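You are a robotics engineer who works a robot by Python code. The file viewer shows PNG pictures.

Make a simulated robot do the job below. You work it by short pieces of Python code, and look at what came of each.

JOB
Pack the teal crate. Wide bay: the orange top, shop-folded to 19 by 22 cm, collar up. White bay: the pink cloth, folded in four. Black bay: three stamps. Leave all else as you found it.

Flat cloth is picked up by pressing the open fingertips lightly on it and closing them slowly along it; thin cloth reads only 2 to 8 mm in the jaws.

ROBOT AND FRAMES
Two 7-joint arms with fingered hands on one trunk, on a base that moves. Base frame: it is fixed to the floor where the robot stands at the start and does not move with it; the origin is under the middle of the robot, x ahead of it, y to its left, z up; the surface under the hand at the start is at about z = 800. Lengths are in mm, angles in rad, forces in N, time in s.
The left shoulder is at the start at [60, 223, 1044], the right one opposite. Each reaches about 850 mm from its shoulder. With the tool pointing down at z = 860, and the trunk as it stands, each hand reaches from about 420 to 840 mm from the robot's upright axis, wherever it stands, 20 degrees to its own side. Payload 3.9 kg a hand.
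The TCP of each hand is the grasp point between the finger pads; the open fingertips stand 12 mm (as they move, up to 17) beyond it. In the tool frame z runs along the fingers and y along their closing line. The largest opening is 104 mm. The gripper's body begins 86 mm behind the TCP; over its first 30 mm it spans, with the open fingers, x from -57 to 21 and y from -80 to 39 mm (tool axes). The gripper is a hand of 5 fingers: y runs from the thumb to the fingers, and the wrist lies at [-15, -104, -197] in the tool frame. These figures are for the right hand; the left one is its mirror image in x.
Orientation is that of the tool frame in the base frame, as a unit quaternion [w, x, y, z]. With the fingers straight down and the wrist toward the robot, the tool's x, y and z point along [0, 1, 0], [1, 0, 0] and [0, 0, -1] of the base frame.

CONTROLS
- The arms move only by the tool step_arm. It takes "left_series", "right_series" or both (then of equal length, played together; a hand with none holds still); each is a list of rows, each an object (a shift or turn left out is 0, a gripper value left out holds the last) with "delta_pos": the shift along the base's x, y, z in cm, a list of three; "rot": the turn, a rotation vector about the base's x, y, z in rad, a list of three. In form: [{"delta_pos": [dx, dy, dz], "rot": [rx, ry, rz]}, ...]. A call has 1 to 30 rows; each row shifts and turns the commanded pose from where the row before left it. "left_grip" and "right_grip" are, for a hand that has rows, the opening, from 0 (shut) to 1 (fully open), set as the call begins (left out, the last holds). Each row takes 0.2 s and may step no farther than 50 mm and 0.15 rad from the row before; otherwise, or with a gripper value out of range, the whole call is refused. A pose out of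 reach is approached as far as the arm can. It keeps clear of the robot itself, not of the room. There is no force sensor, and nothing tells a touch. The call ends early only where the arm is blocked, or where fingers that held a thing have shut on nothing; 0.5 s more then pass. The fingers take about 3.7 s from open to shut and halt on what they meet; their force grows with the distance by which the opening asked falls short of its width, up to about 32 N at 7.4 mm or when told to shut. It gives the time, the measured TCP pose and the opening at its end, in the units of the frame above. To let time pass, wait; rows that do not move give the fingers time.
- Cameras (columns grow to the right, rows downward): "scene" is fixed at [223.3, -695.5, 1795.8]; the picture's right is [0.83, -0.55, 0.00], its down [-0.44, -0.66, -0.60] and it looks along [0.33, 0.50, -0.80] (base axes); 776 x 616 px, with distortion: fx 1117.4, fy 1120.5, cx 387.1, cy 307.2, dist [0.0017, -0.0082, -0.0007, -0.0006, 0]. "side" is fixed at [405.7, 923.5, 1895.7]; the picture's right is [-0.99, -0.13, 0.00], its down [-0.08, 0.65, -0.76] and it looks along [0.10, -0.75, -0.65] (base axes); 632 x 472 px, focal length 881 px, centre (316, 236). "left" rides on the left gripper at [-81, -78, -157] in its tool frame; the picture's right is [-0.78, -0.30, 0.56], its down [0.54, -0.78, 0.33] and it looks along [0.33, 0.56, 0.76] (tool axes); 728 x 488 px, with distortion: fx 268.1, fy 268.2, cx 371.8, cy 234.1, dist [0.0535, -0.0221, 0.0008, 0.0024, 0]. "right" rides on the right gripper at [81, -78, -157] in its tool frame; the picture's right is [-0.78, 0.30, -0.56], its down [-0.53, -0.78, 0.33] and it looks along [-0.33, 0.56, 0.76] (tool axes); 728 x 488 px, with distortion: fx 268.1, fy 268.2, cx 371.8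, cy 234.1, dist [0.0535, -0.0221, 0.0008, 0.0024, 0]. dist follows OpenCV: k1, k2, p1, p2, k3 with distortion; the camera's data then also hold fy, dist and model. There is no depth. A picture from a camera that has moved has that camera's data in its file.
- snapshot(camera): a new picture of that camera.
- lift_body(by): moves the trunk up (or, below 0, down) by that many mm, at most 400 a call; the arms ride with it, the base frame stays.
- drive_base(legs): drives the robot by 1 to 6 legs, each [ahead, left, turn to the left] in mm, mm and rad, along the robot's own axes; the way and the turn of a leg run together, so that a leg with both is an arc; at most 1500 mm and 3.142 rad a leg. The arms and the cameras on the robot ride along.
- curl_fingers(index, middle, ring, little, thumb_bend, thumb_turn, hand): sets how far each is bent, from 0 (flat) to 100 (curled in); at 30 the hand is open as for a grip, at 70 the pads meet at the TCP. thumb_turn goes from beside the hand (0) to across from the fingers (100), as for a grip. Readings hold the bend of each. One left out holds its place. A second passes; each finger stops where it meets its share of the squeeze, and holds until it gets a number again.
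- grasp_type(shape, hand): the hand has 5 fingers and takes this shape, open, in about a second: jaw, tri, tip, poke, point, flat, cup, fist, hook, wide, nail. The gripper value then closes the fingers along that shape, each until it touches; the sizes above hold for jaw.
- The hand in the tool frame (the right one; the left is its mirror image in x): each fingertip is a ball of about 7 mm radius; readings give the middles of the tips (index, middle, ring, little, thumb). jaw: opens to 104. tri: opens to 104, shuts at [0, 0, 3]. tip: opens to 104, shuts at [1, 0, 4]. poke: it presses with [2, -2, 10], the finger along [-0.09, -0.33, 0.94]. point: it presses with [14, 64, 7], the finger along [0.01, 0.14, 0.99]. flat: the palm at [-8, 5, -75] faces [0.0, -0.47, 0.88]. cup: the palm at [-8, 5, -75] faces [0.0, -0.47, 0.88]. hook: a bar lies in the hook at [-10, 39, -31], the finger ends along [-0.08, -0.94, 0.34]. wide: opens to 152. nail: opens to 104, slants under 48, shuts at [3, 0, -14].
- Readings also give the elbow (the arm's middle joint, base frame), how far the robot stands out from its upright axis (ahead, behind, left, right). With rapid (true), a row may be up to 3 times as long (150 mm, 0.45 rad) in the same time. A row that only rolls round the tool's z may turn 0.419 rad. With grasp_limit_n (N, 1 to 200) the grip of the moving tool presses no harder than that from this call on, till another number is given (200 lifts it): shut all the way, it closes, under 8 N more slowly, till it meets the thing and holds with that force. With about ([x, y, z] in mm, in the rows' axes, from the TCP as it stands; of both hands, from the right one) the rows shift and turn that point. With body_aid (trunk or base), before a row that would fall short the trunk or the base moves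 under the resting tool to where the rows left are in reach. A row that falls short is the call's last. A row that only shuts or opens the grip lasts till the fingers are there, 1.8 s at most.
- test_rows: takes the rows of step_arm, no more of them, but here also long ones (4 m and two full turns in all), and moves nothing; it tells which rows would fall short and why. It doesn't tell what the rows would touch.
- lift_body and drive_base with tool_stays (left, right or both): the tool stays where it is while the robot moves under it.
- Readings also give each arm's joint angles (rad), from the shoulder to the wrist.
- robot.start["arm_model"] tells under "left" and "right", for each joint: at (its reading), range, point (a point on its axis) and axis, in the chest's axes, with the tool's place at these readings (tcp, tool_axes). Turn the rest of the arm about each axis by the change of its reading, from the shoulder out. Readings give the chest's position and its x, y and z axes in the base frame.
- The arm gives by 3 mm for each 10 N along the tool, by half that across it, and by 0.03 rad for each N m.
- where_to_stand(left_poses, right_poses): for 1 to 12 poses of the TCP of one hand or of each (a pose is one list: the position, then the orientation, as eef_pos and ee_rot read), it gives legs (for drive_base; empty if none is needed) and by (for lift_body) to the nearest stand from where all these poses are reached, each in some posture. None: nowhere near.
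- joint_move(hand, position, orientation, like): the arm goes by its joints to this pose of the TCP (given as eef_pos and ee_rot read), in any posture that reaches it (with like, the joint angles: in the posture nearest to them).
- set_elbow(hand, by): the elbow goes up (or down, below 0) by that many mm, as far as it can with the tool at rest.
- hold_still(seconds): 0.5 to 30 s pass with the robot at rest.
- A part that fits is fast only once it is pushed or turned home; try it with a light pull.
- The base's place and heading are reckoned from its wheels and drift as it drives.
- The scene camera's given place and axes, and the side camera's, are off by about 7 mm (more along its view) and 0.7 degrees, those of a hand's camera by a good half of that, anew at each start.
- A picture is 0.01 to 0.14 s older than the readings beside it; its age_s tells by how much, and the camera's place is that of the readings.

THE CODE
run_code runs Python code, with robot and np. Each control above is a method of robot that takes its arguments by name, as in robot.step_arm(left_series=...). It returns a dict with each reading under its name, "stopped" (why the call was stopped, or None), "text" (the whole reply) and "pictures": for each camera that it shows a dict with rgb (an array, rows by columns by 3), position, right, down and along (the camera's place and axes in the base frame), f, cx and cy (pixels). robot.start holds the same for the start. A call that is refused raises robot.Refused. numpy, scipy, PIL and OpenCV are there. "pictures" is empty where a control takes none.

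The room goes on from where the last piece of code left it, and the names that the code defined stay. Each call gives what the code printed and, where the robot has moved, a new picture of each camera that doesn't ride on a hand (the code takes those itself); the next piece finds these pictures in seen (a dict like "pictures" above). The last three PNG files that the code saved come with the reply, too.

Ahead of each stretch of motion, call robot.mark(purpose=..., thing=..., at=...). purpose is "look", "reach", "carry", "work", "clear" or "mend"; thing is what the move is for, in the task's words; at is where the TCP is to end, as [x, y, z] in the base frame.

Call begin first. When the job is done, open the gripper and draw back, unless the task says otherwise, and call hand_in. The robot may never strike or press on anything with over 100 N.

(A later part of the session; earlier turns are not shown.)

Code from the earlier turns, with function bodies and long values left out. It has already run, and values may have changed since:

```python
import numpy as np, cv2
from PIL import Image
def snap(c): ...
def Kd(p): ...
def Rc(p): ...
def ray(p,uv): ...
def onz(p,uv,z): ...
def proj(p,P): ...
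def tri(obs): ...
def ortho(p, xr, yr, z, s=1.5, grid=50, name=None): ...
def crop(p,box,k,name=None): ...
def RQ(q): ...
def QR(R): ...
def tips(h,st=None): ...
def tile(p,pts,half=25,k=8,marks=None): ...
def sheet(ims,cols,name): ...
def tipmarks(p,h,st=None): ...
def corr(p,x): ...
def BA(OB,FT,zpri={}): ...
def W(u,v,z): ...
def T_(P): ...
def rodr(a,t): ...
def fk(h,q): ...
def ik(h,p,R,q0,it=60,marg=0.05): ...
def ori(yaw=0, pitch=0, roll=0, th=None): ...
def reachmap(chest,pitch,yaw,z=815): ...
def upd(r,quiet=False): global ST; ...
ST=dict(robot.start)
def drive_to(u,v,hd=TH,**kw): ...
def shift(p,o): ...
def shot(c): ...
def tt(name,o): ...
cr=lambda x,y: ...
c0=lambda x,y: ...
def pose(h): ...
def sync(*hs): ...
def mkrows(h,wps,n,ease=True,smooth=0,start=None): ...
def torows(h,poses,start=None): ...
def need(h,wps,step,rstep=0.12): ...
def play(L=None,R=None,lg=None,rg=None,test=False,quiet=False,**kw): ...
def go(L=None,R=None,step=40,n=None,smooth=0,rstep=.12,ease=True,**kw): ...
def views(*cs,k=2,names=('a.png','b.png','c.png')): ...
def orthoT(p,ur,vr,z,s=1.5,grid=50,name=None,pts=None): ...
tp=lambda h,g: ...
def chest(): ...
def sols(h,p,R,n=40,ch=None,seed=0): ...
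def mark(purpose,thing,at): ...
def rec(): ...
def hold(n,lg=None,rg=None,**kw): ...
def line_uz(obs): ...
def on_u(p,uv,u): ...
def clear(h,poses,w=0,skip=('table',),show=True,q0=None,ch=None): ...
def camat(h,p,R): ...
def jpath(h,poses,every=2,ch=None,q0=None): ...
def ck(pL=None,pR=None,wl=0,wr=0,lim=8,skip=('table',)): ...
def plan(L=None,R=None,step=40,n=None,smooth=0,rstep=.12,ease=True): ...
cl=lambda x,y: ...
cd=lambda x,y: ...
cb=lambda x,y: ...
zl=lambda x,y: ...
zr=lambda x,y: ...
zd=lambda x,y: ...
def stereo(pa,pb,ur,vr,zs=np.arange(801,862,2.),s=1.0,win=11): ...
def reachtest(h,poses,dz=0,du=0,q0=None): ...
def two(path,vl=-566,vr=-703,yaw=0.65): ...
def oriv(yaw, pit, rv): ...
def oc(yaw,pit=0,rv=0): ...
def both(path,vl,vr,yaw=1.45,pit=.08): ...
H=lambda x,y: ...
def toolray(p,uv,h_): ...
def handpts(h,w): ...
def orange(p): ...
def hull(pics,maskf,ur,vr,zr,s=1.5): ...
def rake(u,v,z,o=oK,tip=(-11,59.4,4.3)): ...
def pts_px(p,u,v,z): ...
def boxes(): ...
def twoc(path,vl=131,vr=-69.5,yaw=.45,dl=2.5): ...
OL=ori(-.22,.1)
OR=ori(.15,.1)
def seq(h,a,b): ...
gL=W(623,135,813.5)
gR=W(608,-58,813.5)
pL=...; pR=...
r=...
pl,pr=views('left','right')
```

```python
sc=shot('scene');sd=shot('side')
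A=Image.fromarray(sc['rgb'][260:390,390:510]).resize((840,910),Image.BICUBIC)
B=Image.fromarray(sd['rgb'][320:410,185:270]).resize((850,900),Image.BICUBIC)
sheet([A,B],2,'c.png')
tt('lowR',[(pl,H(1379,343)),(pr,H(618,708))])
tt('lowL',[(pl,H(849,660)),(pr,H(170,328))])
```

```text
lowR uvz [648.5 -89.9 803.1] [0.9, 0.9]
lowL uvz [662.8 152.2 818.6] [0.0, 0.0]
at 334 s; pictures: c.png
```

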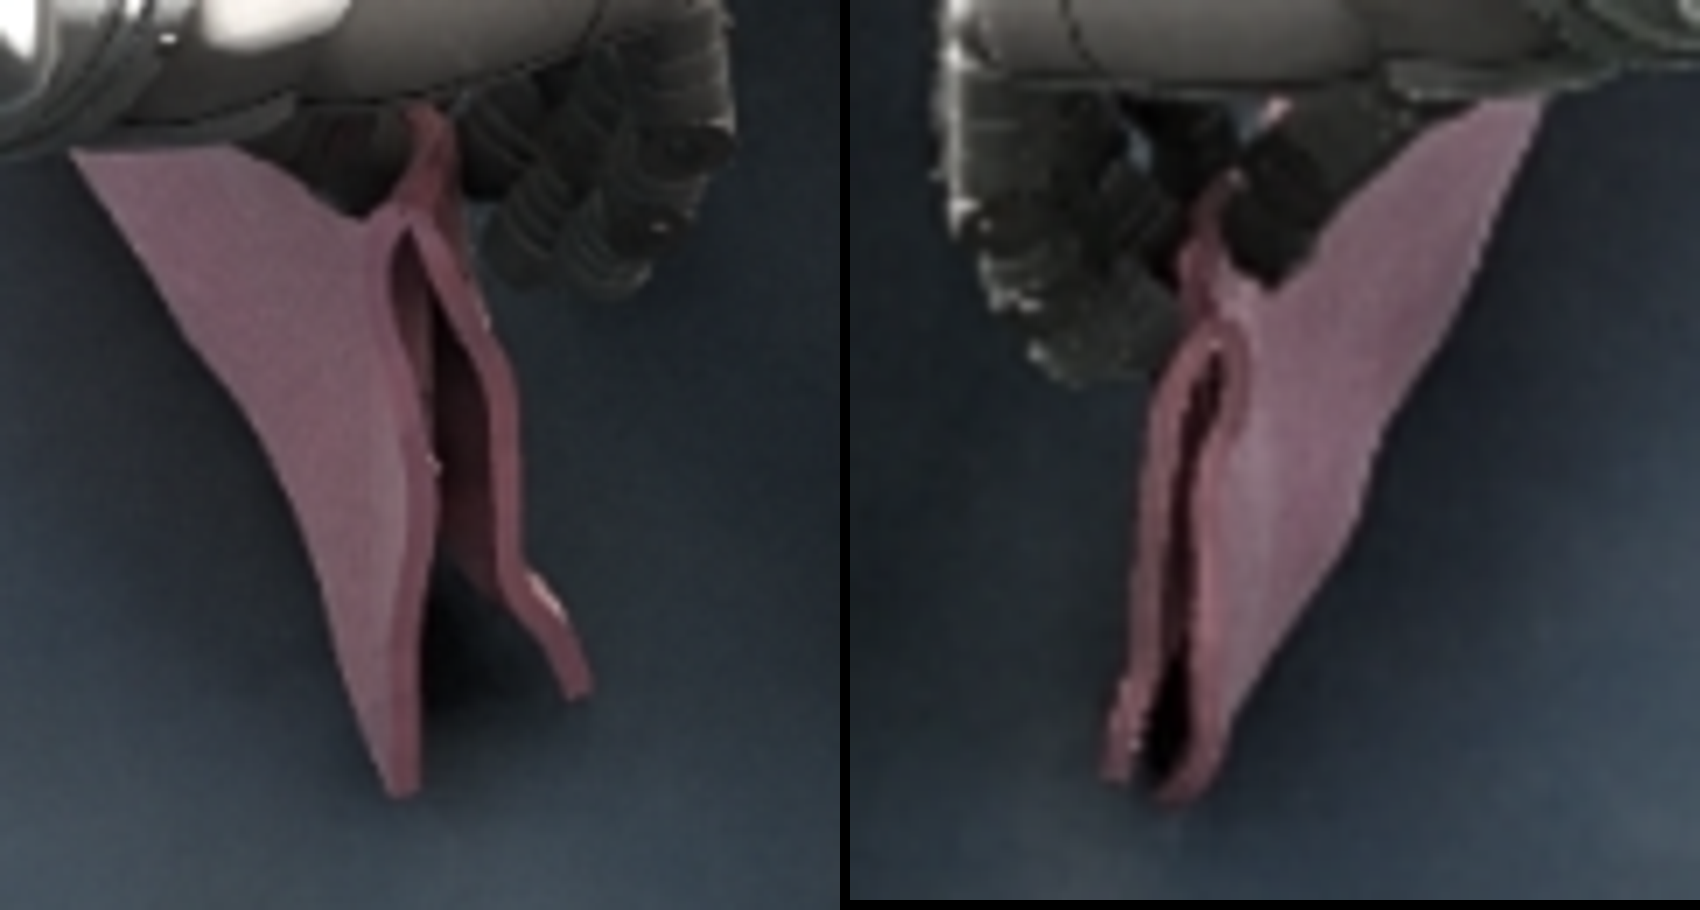

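```python
mark('carry','pink cloth',W(565,135,821))
pL,pR=plan([(W(622,135,917),ori(-.18,.22)),(W(585,135,875),ori(-.18,.22)),(W(570,135,832),ori(-.18,.2)),(W(564,135,821),ori(-.18,.2))],
           [(W(622,-59,917),ori(.18,.22)),(W(585,-59,875),ori(.18,.22)),(W(570,-59,832),ori(.18,.2)),(W(564,-59,821),ori(.18,.2))],step=22,smooth=1)
if ck(pL,pR): r=play(pL,pR)
pl,pr=views('left','right')
sc=shot('scene');sd=shot('side')
a=orthoT(sc,(500,740),(-140,220),806,s=2.4,grid=20)
b=orthoT(sd,(500,740),(-140,220),806,s=2.4,grid=20)
sheet([a,b],1,'c.png')
```

```text
left clear {'sill': (57, 0, 0), 'wall': (105, 0, 0), 'cF': (10, 7, 18), 'cL': (11, 7, 18), 'dv': (105, 7, 21), 'dv2': (95, 7, 20), 'green': (40, 7, 3)} ikerr 0.4 jmarg 0.85
right clear {'sill': (57, 0, 0), 'wall': (105, 0, 0), 'cF': (10, 7, 18), 'cR': (90, 7, 23), 'dv': (53, 7, 18), 'dv2': (97, 7, 21)} ikerr 0.5 jmarg 0.58
t 335.6 stopped None
  left uvz [563.6 134.5 820.1] w 0.0 q [ 1.01  0.78 -1.1   1.66  0.58 -0.93  0.78] elb [197.5 372.  993. ]
  right uvz [563.9 -58.7 822.3] w 0.0 q [ 1.19  0.29 -1.35  1.48  0.4  -1.14  1.1 ] elb [ 280.5 -365.4  995. ]
at 336 s; pictures: scene, side, a.png, b.png, c.png
```

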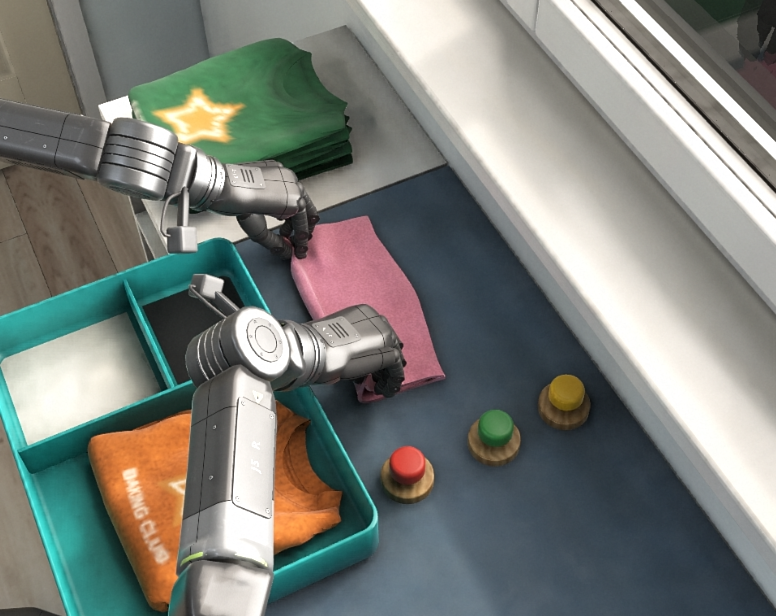

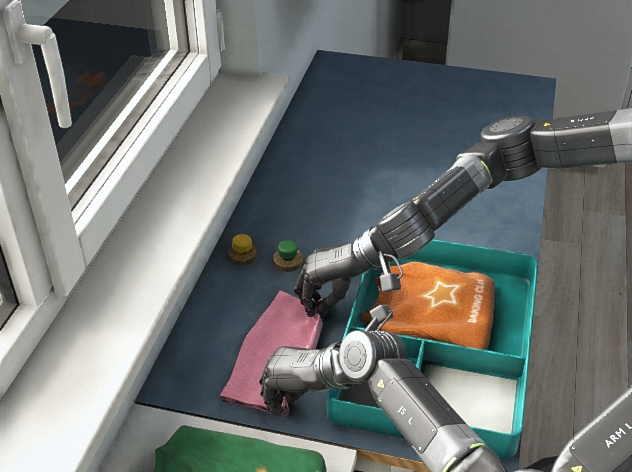

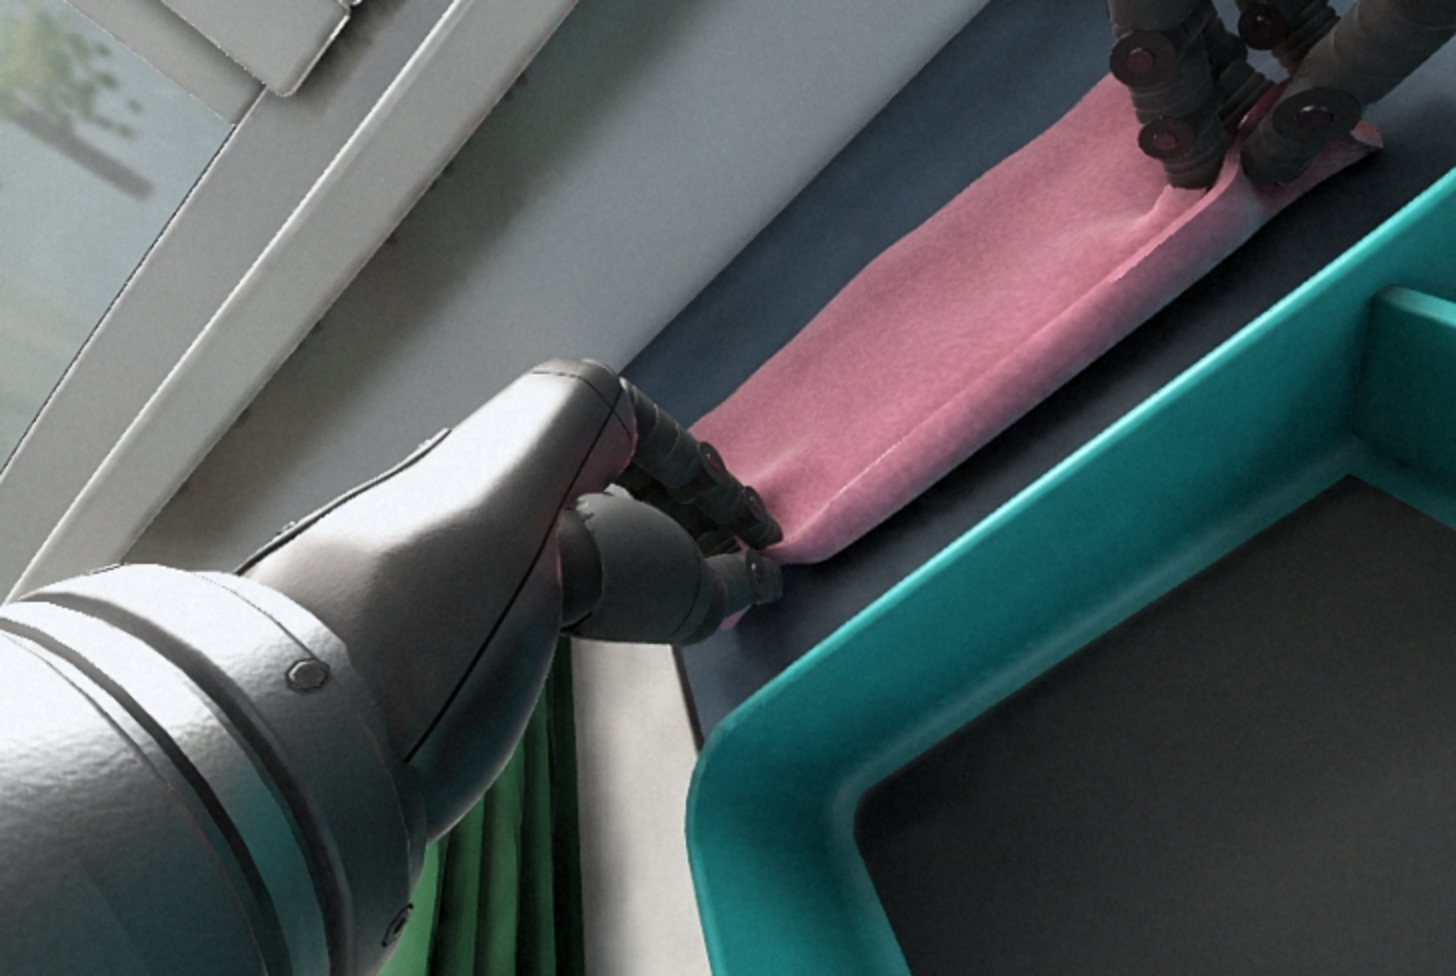

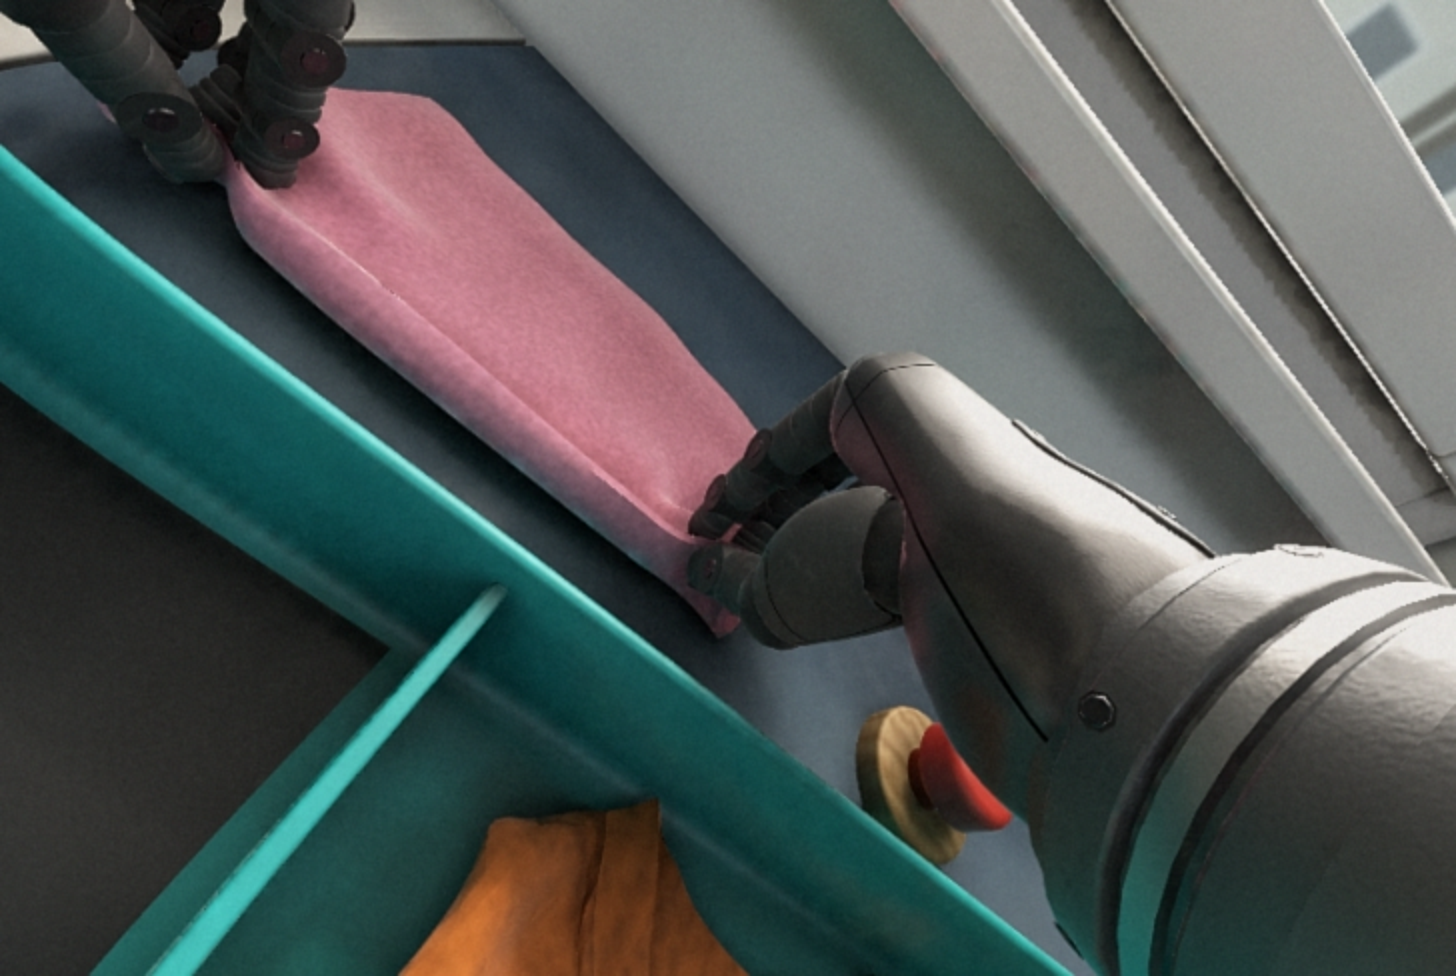

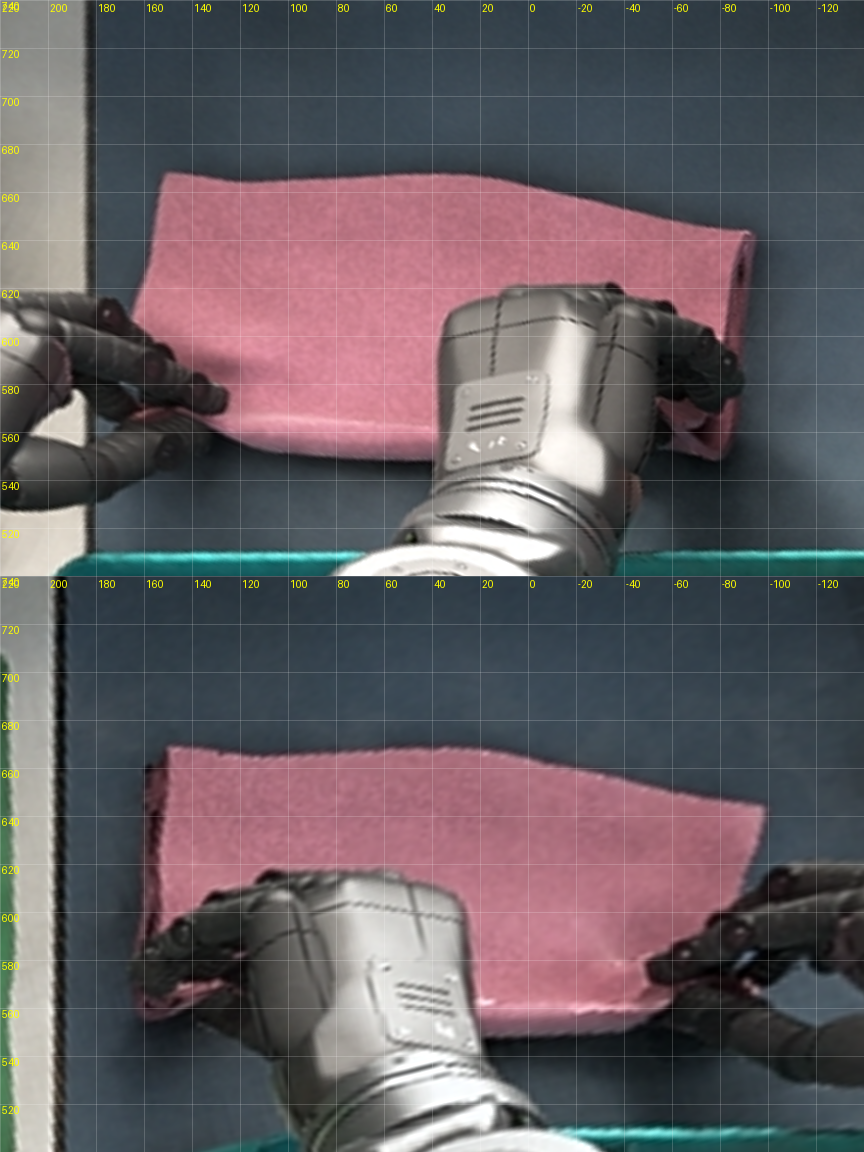

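```python
def zoom(c,box,k=8,n=4):
    im=np.mean([shot(c)['rgb'].astype(float) for _ in range(n)],0)
    x0,y0,x1,y1=box
    return Image.fromarray(np.clip((im[y0:y1,x0:x1]/255)**.75*255,0,255).astype(np.uint8)).resize(((x1-x0)*k,(y1-y0)*k),Image.BICUBIC)
A=zoom('scene',(350,330,460,415),9)
B=zoom('side',(210,360,300,425),11)
sheet([A,B],1,'c.png')
```

```text
at 336 s; pictures: c.png
```

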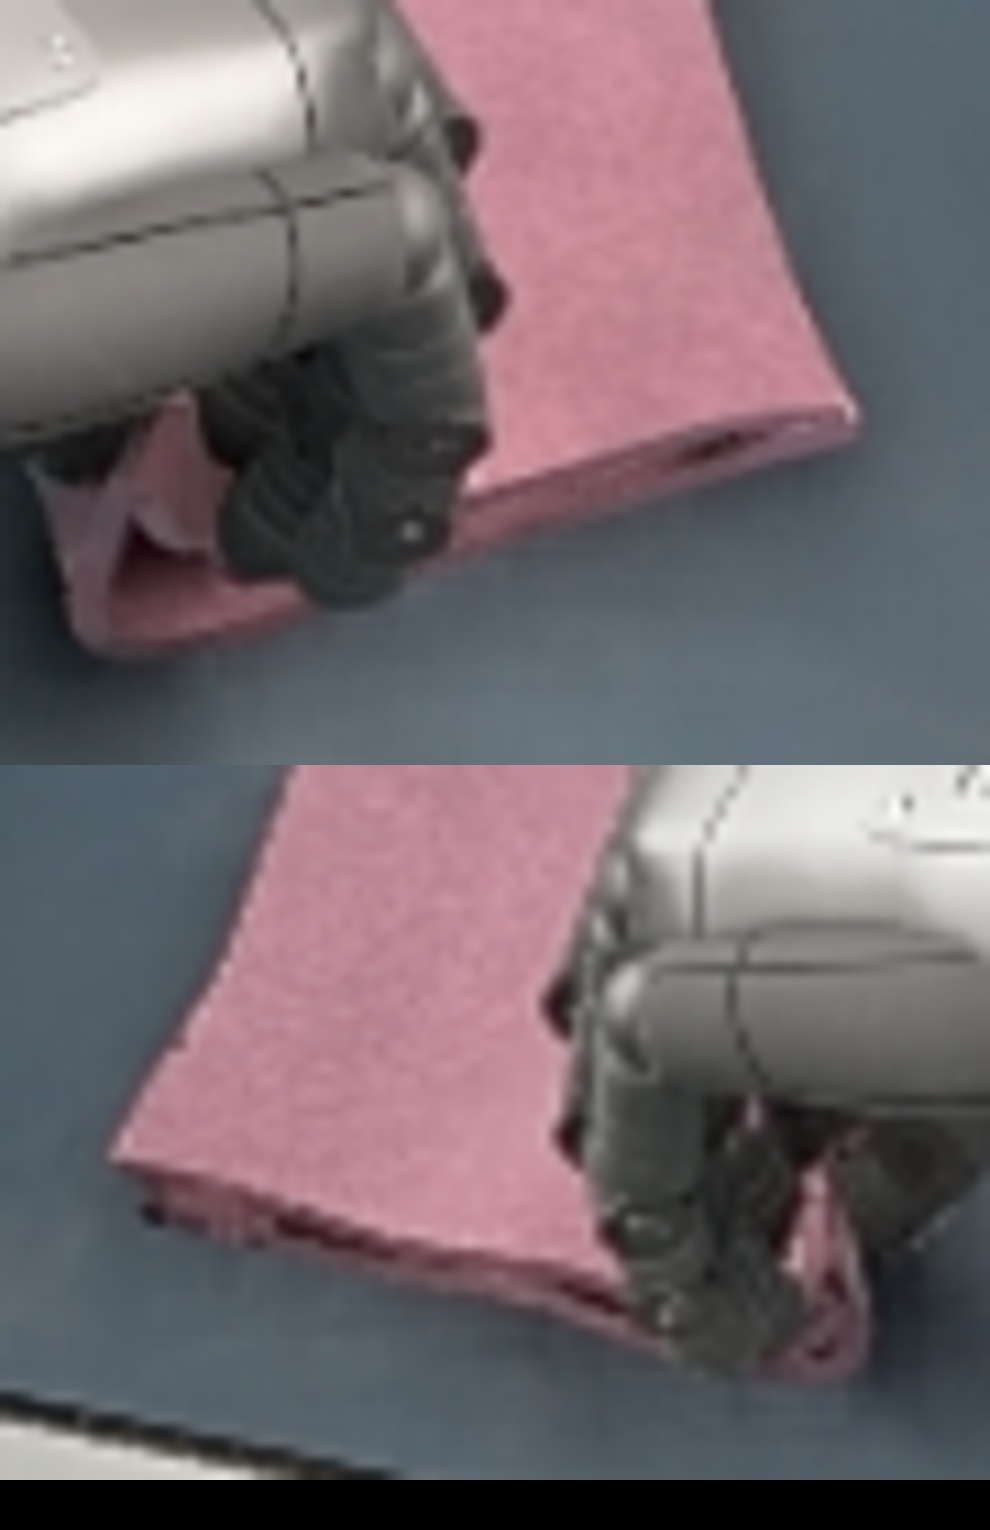

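```python
mark('clear','pink cloth',W(560,135,870))
pL,pR=plan([(W(557,135,822),ori(-.18,.08))],[(W(557,-59,822),ori(.18,.08))],n=4)
ck(pL,pR,22,22)
r=play(pL,pR,lg=.24,rg=.24)
if not r['stopped']:
    pL,pR=plan([(W(564,135,865),ori(-.2,.05)),(W(590,100,895),ori(-.9,0))],[(W(564,-59,865),ori(.2,.05)),(W(560,-185,900),ori(.3,0))],step=30,smooth=1)
    mark('reach','pink cloth',W(590,100,895))
    if ck(pL,pR,46,25): r=play(pL,pR,lg=.45)
pl,pr=views('left','right')
sc=shot('scene');sd=shot('side')
a=orthoT(sc,(500,740),(-140,220),808,s=2.4,grid=20)
b=orthoT(sd,(500,740),(-140,220),808,s=2.4,grid=20)
sheet([a,b],1,'c.png')
```

```text
left clear {'cF': (11, 3, 17), 'cL': (12, 0, 18), 'dv': (107, 0, 21), 'dv2': (99, 0, 20), 'green': (41, 0, 3)} ikerr 0.4 jmarg 0.86
right clear {'cF': (11, 3, 17), 'cR': (92, 0, 23), 'dv': (52, 3, 17), 'dv2': (100, 0, 21)} ikerr 0.4 jmarg 0.67
t 337.4 stopped None
  left uvz [557.1 134.3 820.6] w 25.5 q [ 1.07  0.75 -1.12  1.62  0.72 -1.04  0.7 ] elb [ 209.4  365.5 1002. ]
  right uvz [557.5 -59.  822.1] w 28.7 q [ 1.22  0.26 -1.33  1.43  0.55 -1.2   1.02] elb [ 286.6 -357.6 1004. ]
left clear {'sill': (76, 8, 0), 'cF': (14, 0, 16), 'cL': (16, 0, 16), 'green': (45, 0, 3)} ikerr 0.0 jmarg 0.86
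right clear {'cF': (17, 0, 17), 'cR': (62, 8, 16), 'dv': (56, 0, 17)} ikerr 0.5 jmarg 0.67
t 340.2 stopped None
  left uvz [590.2  98.9 894.4] w 45.8 q [ 1.31  0.58 -1.07  1.19  1.45 -1.15 -0.43] elb [ 264.6  320.1 1049. ]
  right uvz [ 560.1 -184.9  900.3] w 23.1 q [ 1.33  0.58 -1.21  1.57  0.93 -1.21  0.65] elb [ 263.8 -455.3 1051. ]
at 340 s; pictures: scene, side, a.png, b.png, c.png
```

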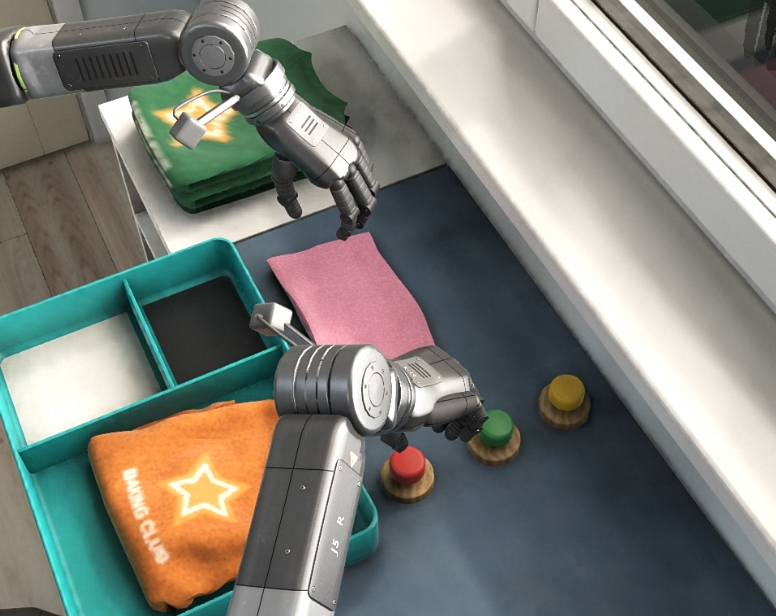

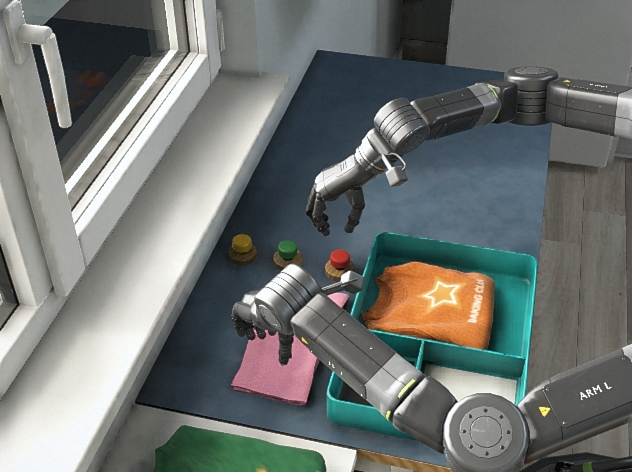

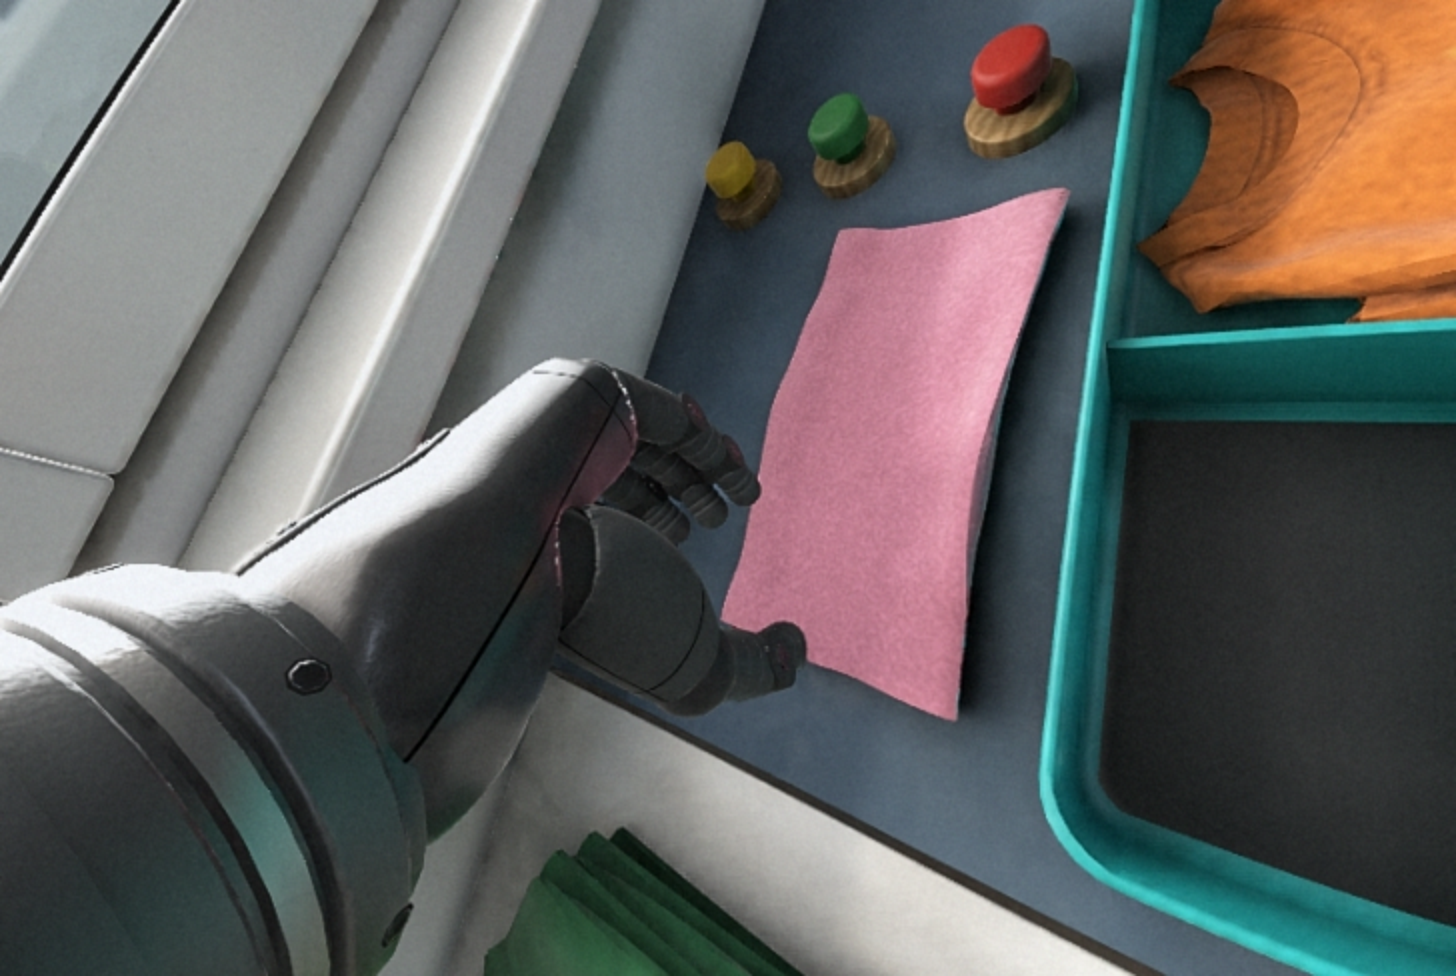

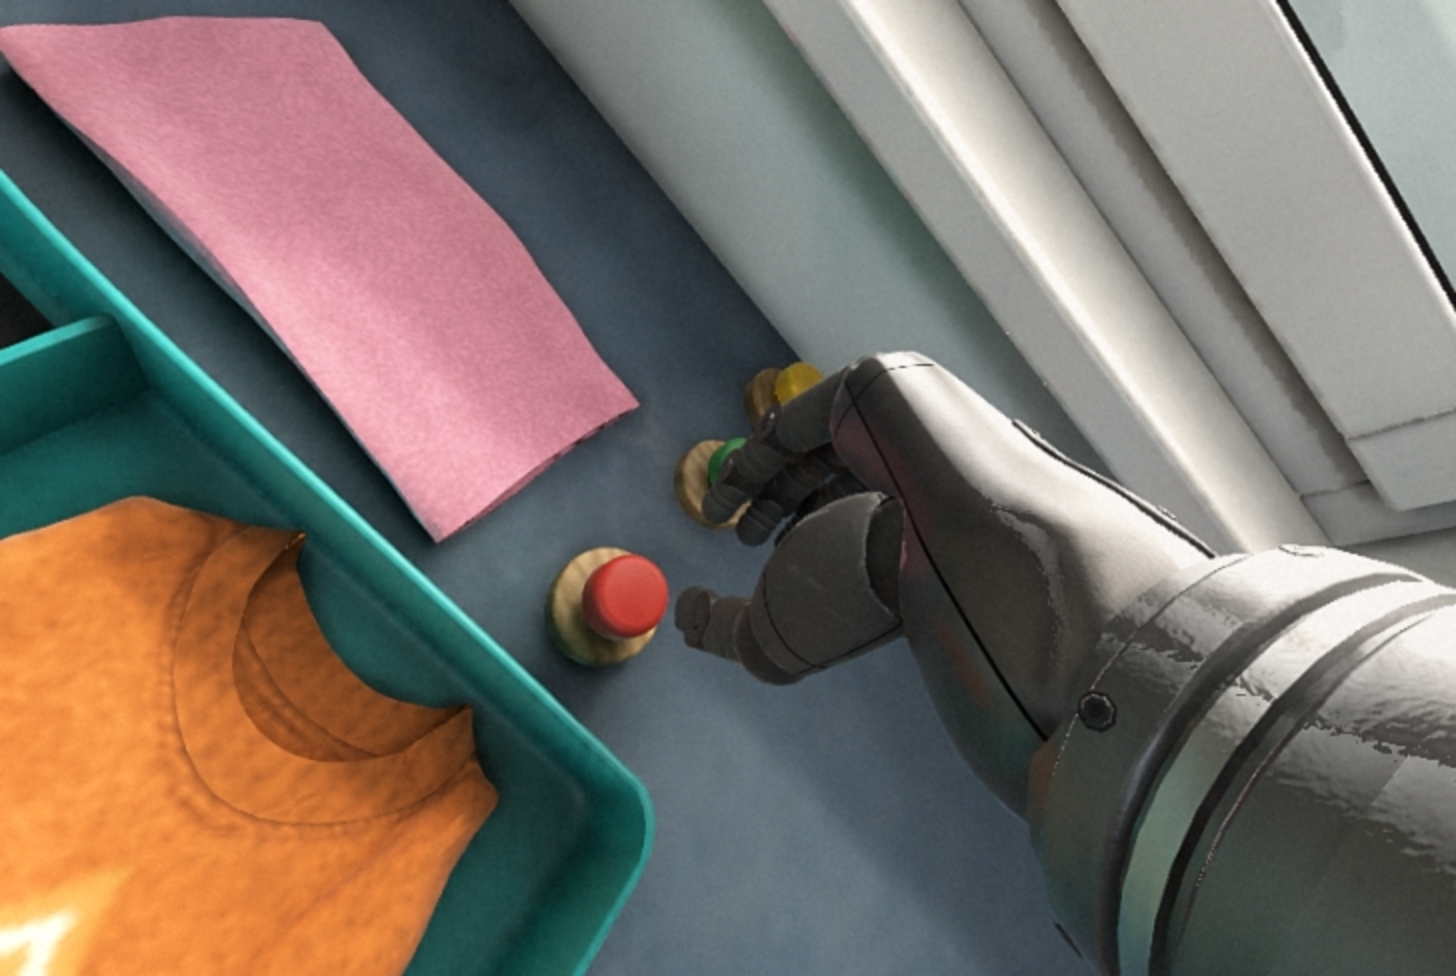

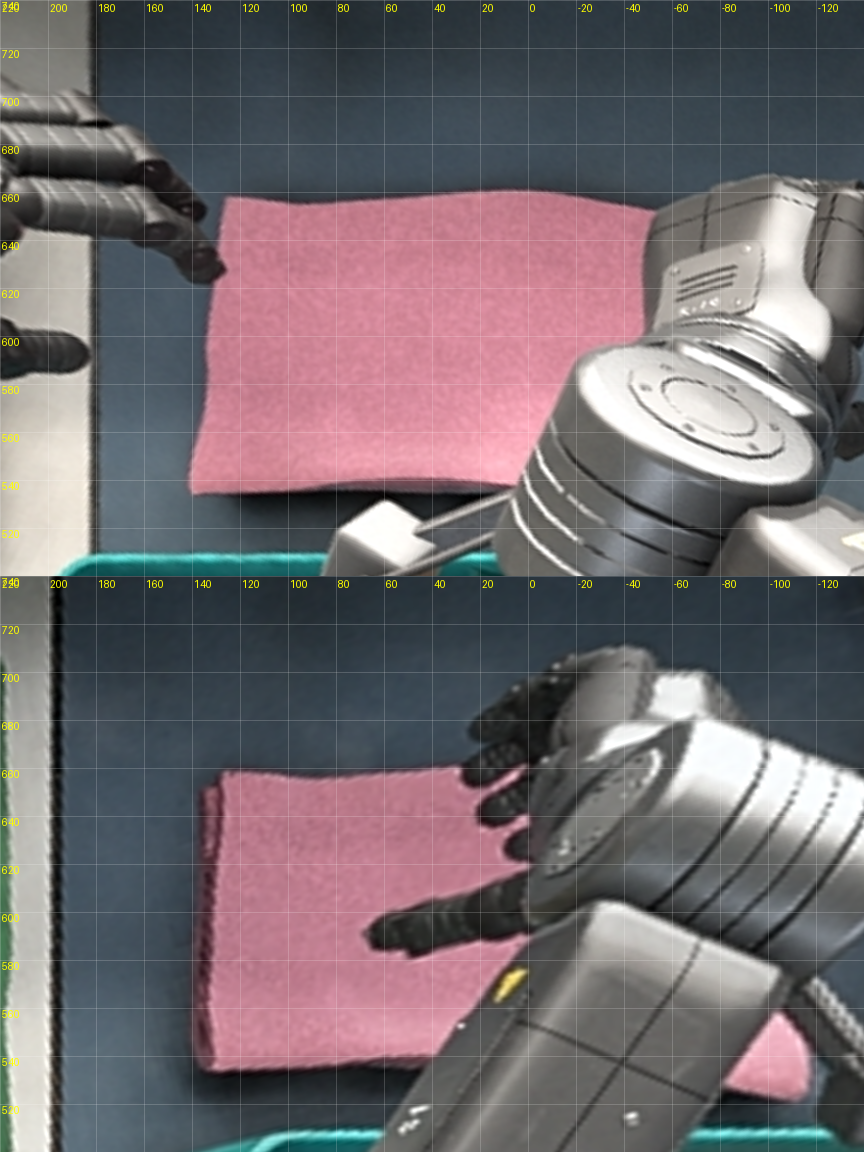

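```python
nR=tt('nearR',[(pl,H(1068,191)),(pr,H(439,540))])
fR=tt('farR',[(pl,H(840,230)),(pr,H(638,404))])
nL=tt('nearL',[(pl,H(956,719)),(pr,H(-2,32))])
print('farL',T_(onz(pr,H(322,21),810)),T_(onz(pl,H(722,620),810)))
a=orthoT(pl,(490,700),(-160,180),810,s=2.6,grid=20)
b=orthoT(pr,(490,700),(-160,180),810,s=2.6,grid=20)
sheet([a,b],1,'c.png')
tt('red',[(pl,H(1008,57)),(pr,H(632,594))])
```

```text
nearR uvz [ 522.9 -111.   808.9] [0.2, 0.2]
farR uvz [ 643.4 -118.7  810.4] [0.0, 0.0]
nearL uvz [536.6 134.9 813.4] [1.7, 1.7]
farL [659.  122.1 810. ] [657.3 125.7 810. ]
red uvz [ 555.1 -182.8  831.9] [0.4, 0.4]
at 340 s; pictures: c.png
```

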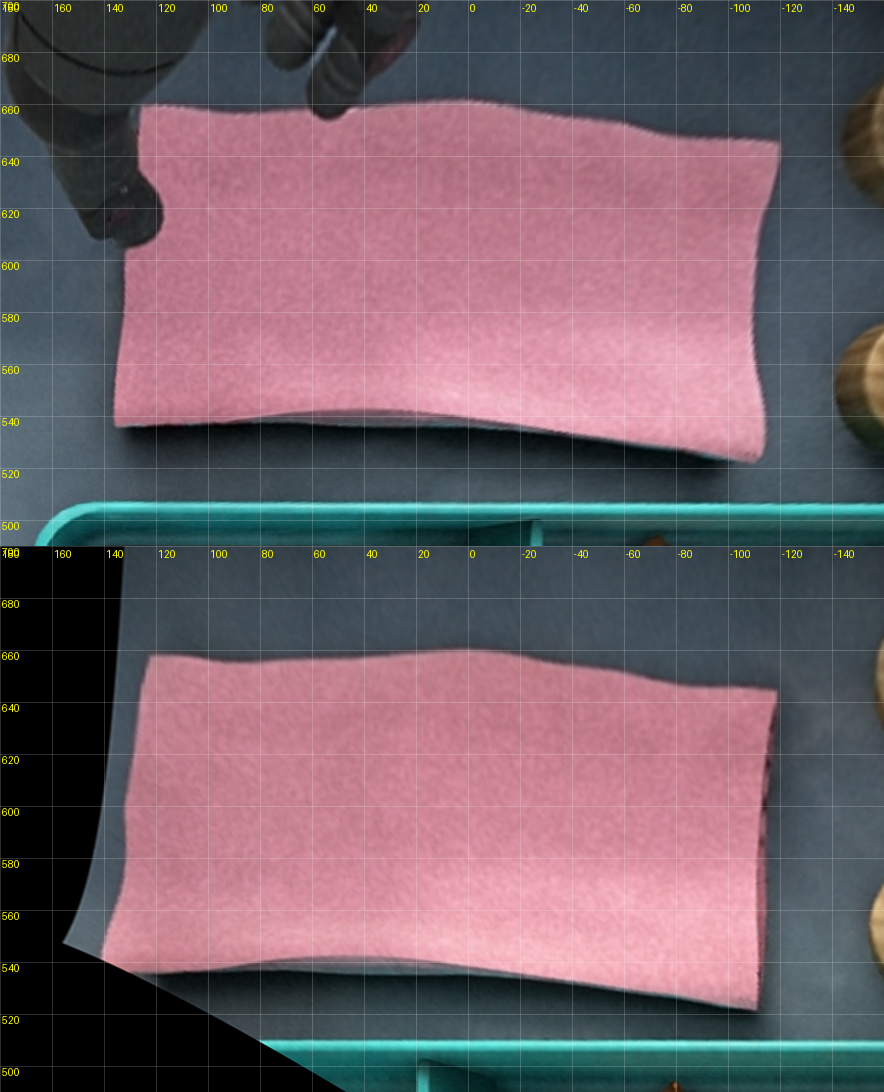

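```python
c,Rch=chest()
for yw in(-1.62,-1.5):
  for pt in(0,.1):
    print(yw,pt,reachtest('left',[(W(592,8,850),ori(yw,pt)),(W(592,8,813),ori(yw,pt)),(W(592,8,900),ori(yw,pt)),(W(580,8,985),ori(yw,pt)),(W(440,10,985),ori(yw,pt)),(W(296,10,985),ori(yw,pt)),(W(296,30,930),ori(yw,pt)),(W(296,115,830),ori(yw,pt))]))
print(reachtest('left',[(W(440,100,985),ori(-1.57,0)),(W(296,150,985),ori(-1.57,0)),(W(296,130,930),ori(-1.57,0)),(W(296,35,830),ori(-1.57,-.2))]))
OLc=ori(-1.61,0)
pL,_=plan([(W(592,14,850),OLc),(W(592,8,832),OLc),(W(592,8,813),OLc)],None,step=25,smooth=1)
print(ck(pL,None,46))
```

```text
-1.62 0 [(0, 0.37, 4), (0, 0.18, 4), (0, 0.46, 4), (0, 0.44, 6), (0, 0.54, 6), (0, 0.34, 4), (0, 0.32, 4), (0, 0.39, 4)]
-1.62 0.1 [(0, 0.34, 4), (1, 0.09, 4), (7, 0.03, 4), (15, 0.03, 4), (145, 0.03, 4), (281, 0.03, 4), (261, 0.03, 4), (199, 0.03, 4)]
-1.5 0 [(0, 0.58, 4), (0, 0.49, 4), (0, 0.61, 6), (0, 0.51, 6), (0, 0.6, 6), (0, 0.29, 4), (0, 0.27, 4), (0, 0.35, 4)]
-1.5 0.1 [(0, 0.59, 4), (0, 0.49, 4), (0, 0.64, 6), (0, 0.55, 6), (0, 0.67, 6), (0, 0.27, 4), (0, 0.26, 4), (0, 0.37, 4)]
[(0, 0.5, 6), (0, 0.36, 4), (0, 0.33, 4), (0, 0.36, 4)]
left clear {'sill': (75, 8, 20), 'cF': (61, 8, 8), 'cL': (74, 0, 16), 'dv': (70, 7, 11), 'green': (104, 0, 16)} ikerr 0.3 jmarg 0.23
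True
at 340 s; pictures: scene, side
```

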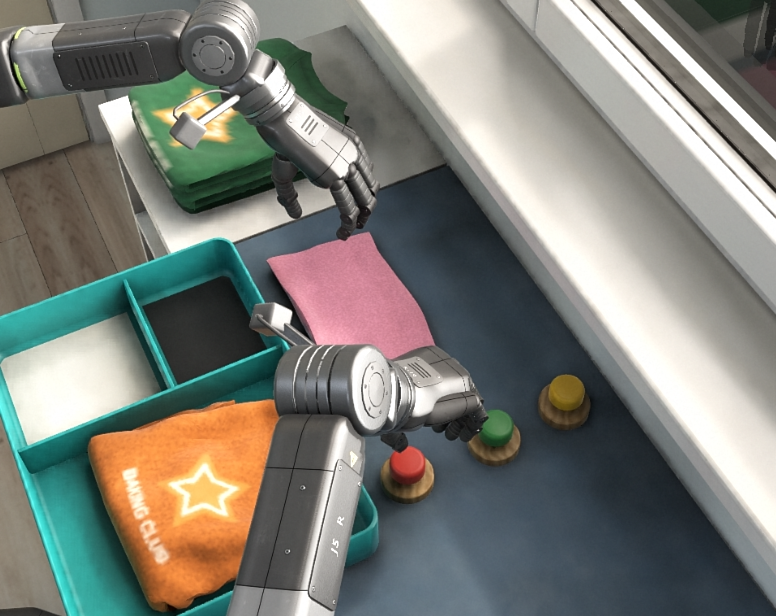

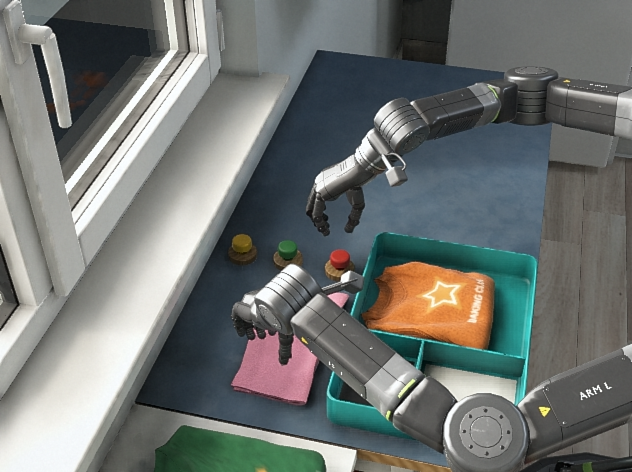

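```python
OLc=ori(-1.59,0.03)
g=W(592,8,812.5)
mark('reach','pink cloth',g)
pL,_=plan([(W(592,14,856),OLc),(W(592,8,836),OLc),(g,OLc)],None,step=24,smooth=1)
if ck(pL,None,46):
    r=play(pL,None)
    print(ST['left_fingertips'])
    if not r['stopped']:
        mark('work','pink cloth',g)
        r=hold(2,lg=0)
        print(ST['left_fingertips'])
pl,pr=views('left','right')
```

```text
left clear {'sill': (76, 0, 0), 'cF': (62, 8, 8), 'cL': (74, 0, 16), 'dv': (71, 7, 11), 'green': (104, 0, 16)} ikerr 0.3 jmarg 0.28
t 342.8 stopped None
  left uvz [593.1   6.1 816.5] w 47.2 q [ 1.38  0.06 -1.01  0.3   1.65 -1.38 -1.5 ] elb [ 311.4  158.7 1055. ]
  right uvz [ 559.6 -185.7  899.8] w 23.1 q [ 1.33  0.58 -1.21  1.56  0.93 -1.21  0.65] elb [ 263.8 -455.3 1051. ]
  ! left off by [ 1.1 -1.9  4. ] 0.005
[[-6.2, 29.6, 4.3], [10.5, 29.9, 3.6], [28.0, 31.7, 0.5], [42.9, 33.1, -12.4], [-0.4, -32.7, 2.7]]
t 346.1 stopped None
  left uvz [593.9   5.6 816.3] w 0.0 q [ 1.37  0.06 -1.01  0.31  1.65 -1.37 -1.5 ] elb [ 311.3  159.7 1054. ]
  right uvz [ 559.8 -186.   900.3] w 23.1 q [ 1.33  0.58 -1.21  1.57  0.93 -1.21  0.65] elb [ 263.8 -455.3 1051. ]
  ! left off by [ 1.9 -2.4  3.8] 0.004
[[-6.8, -1.7, 3.7], [11.9, -0.2, 3.4], [28.5, -1.6, 0.3], [43.3, 2.1, -12.5], [-1.6, -18.0, 1.9]]
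at 346 s; pictures: scene, side, a.png, b.png
```

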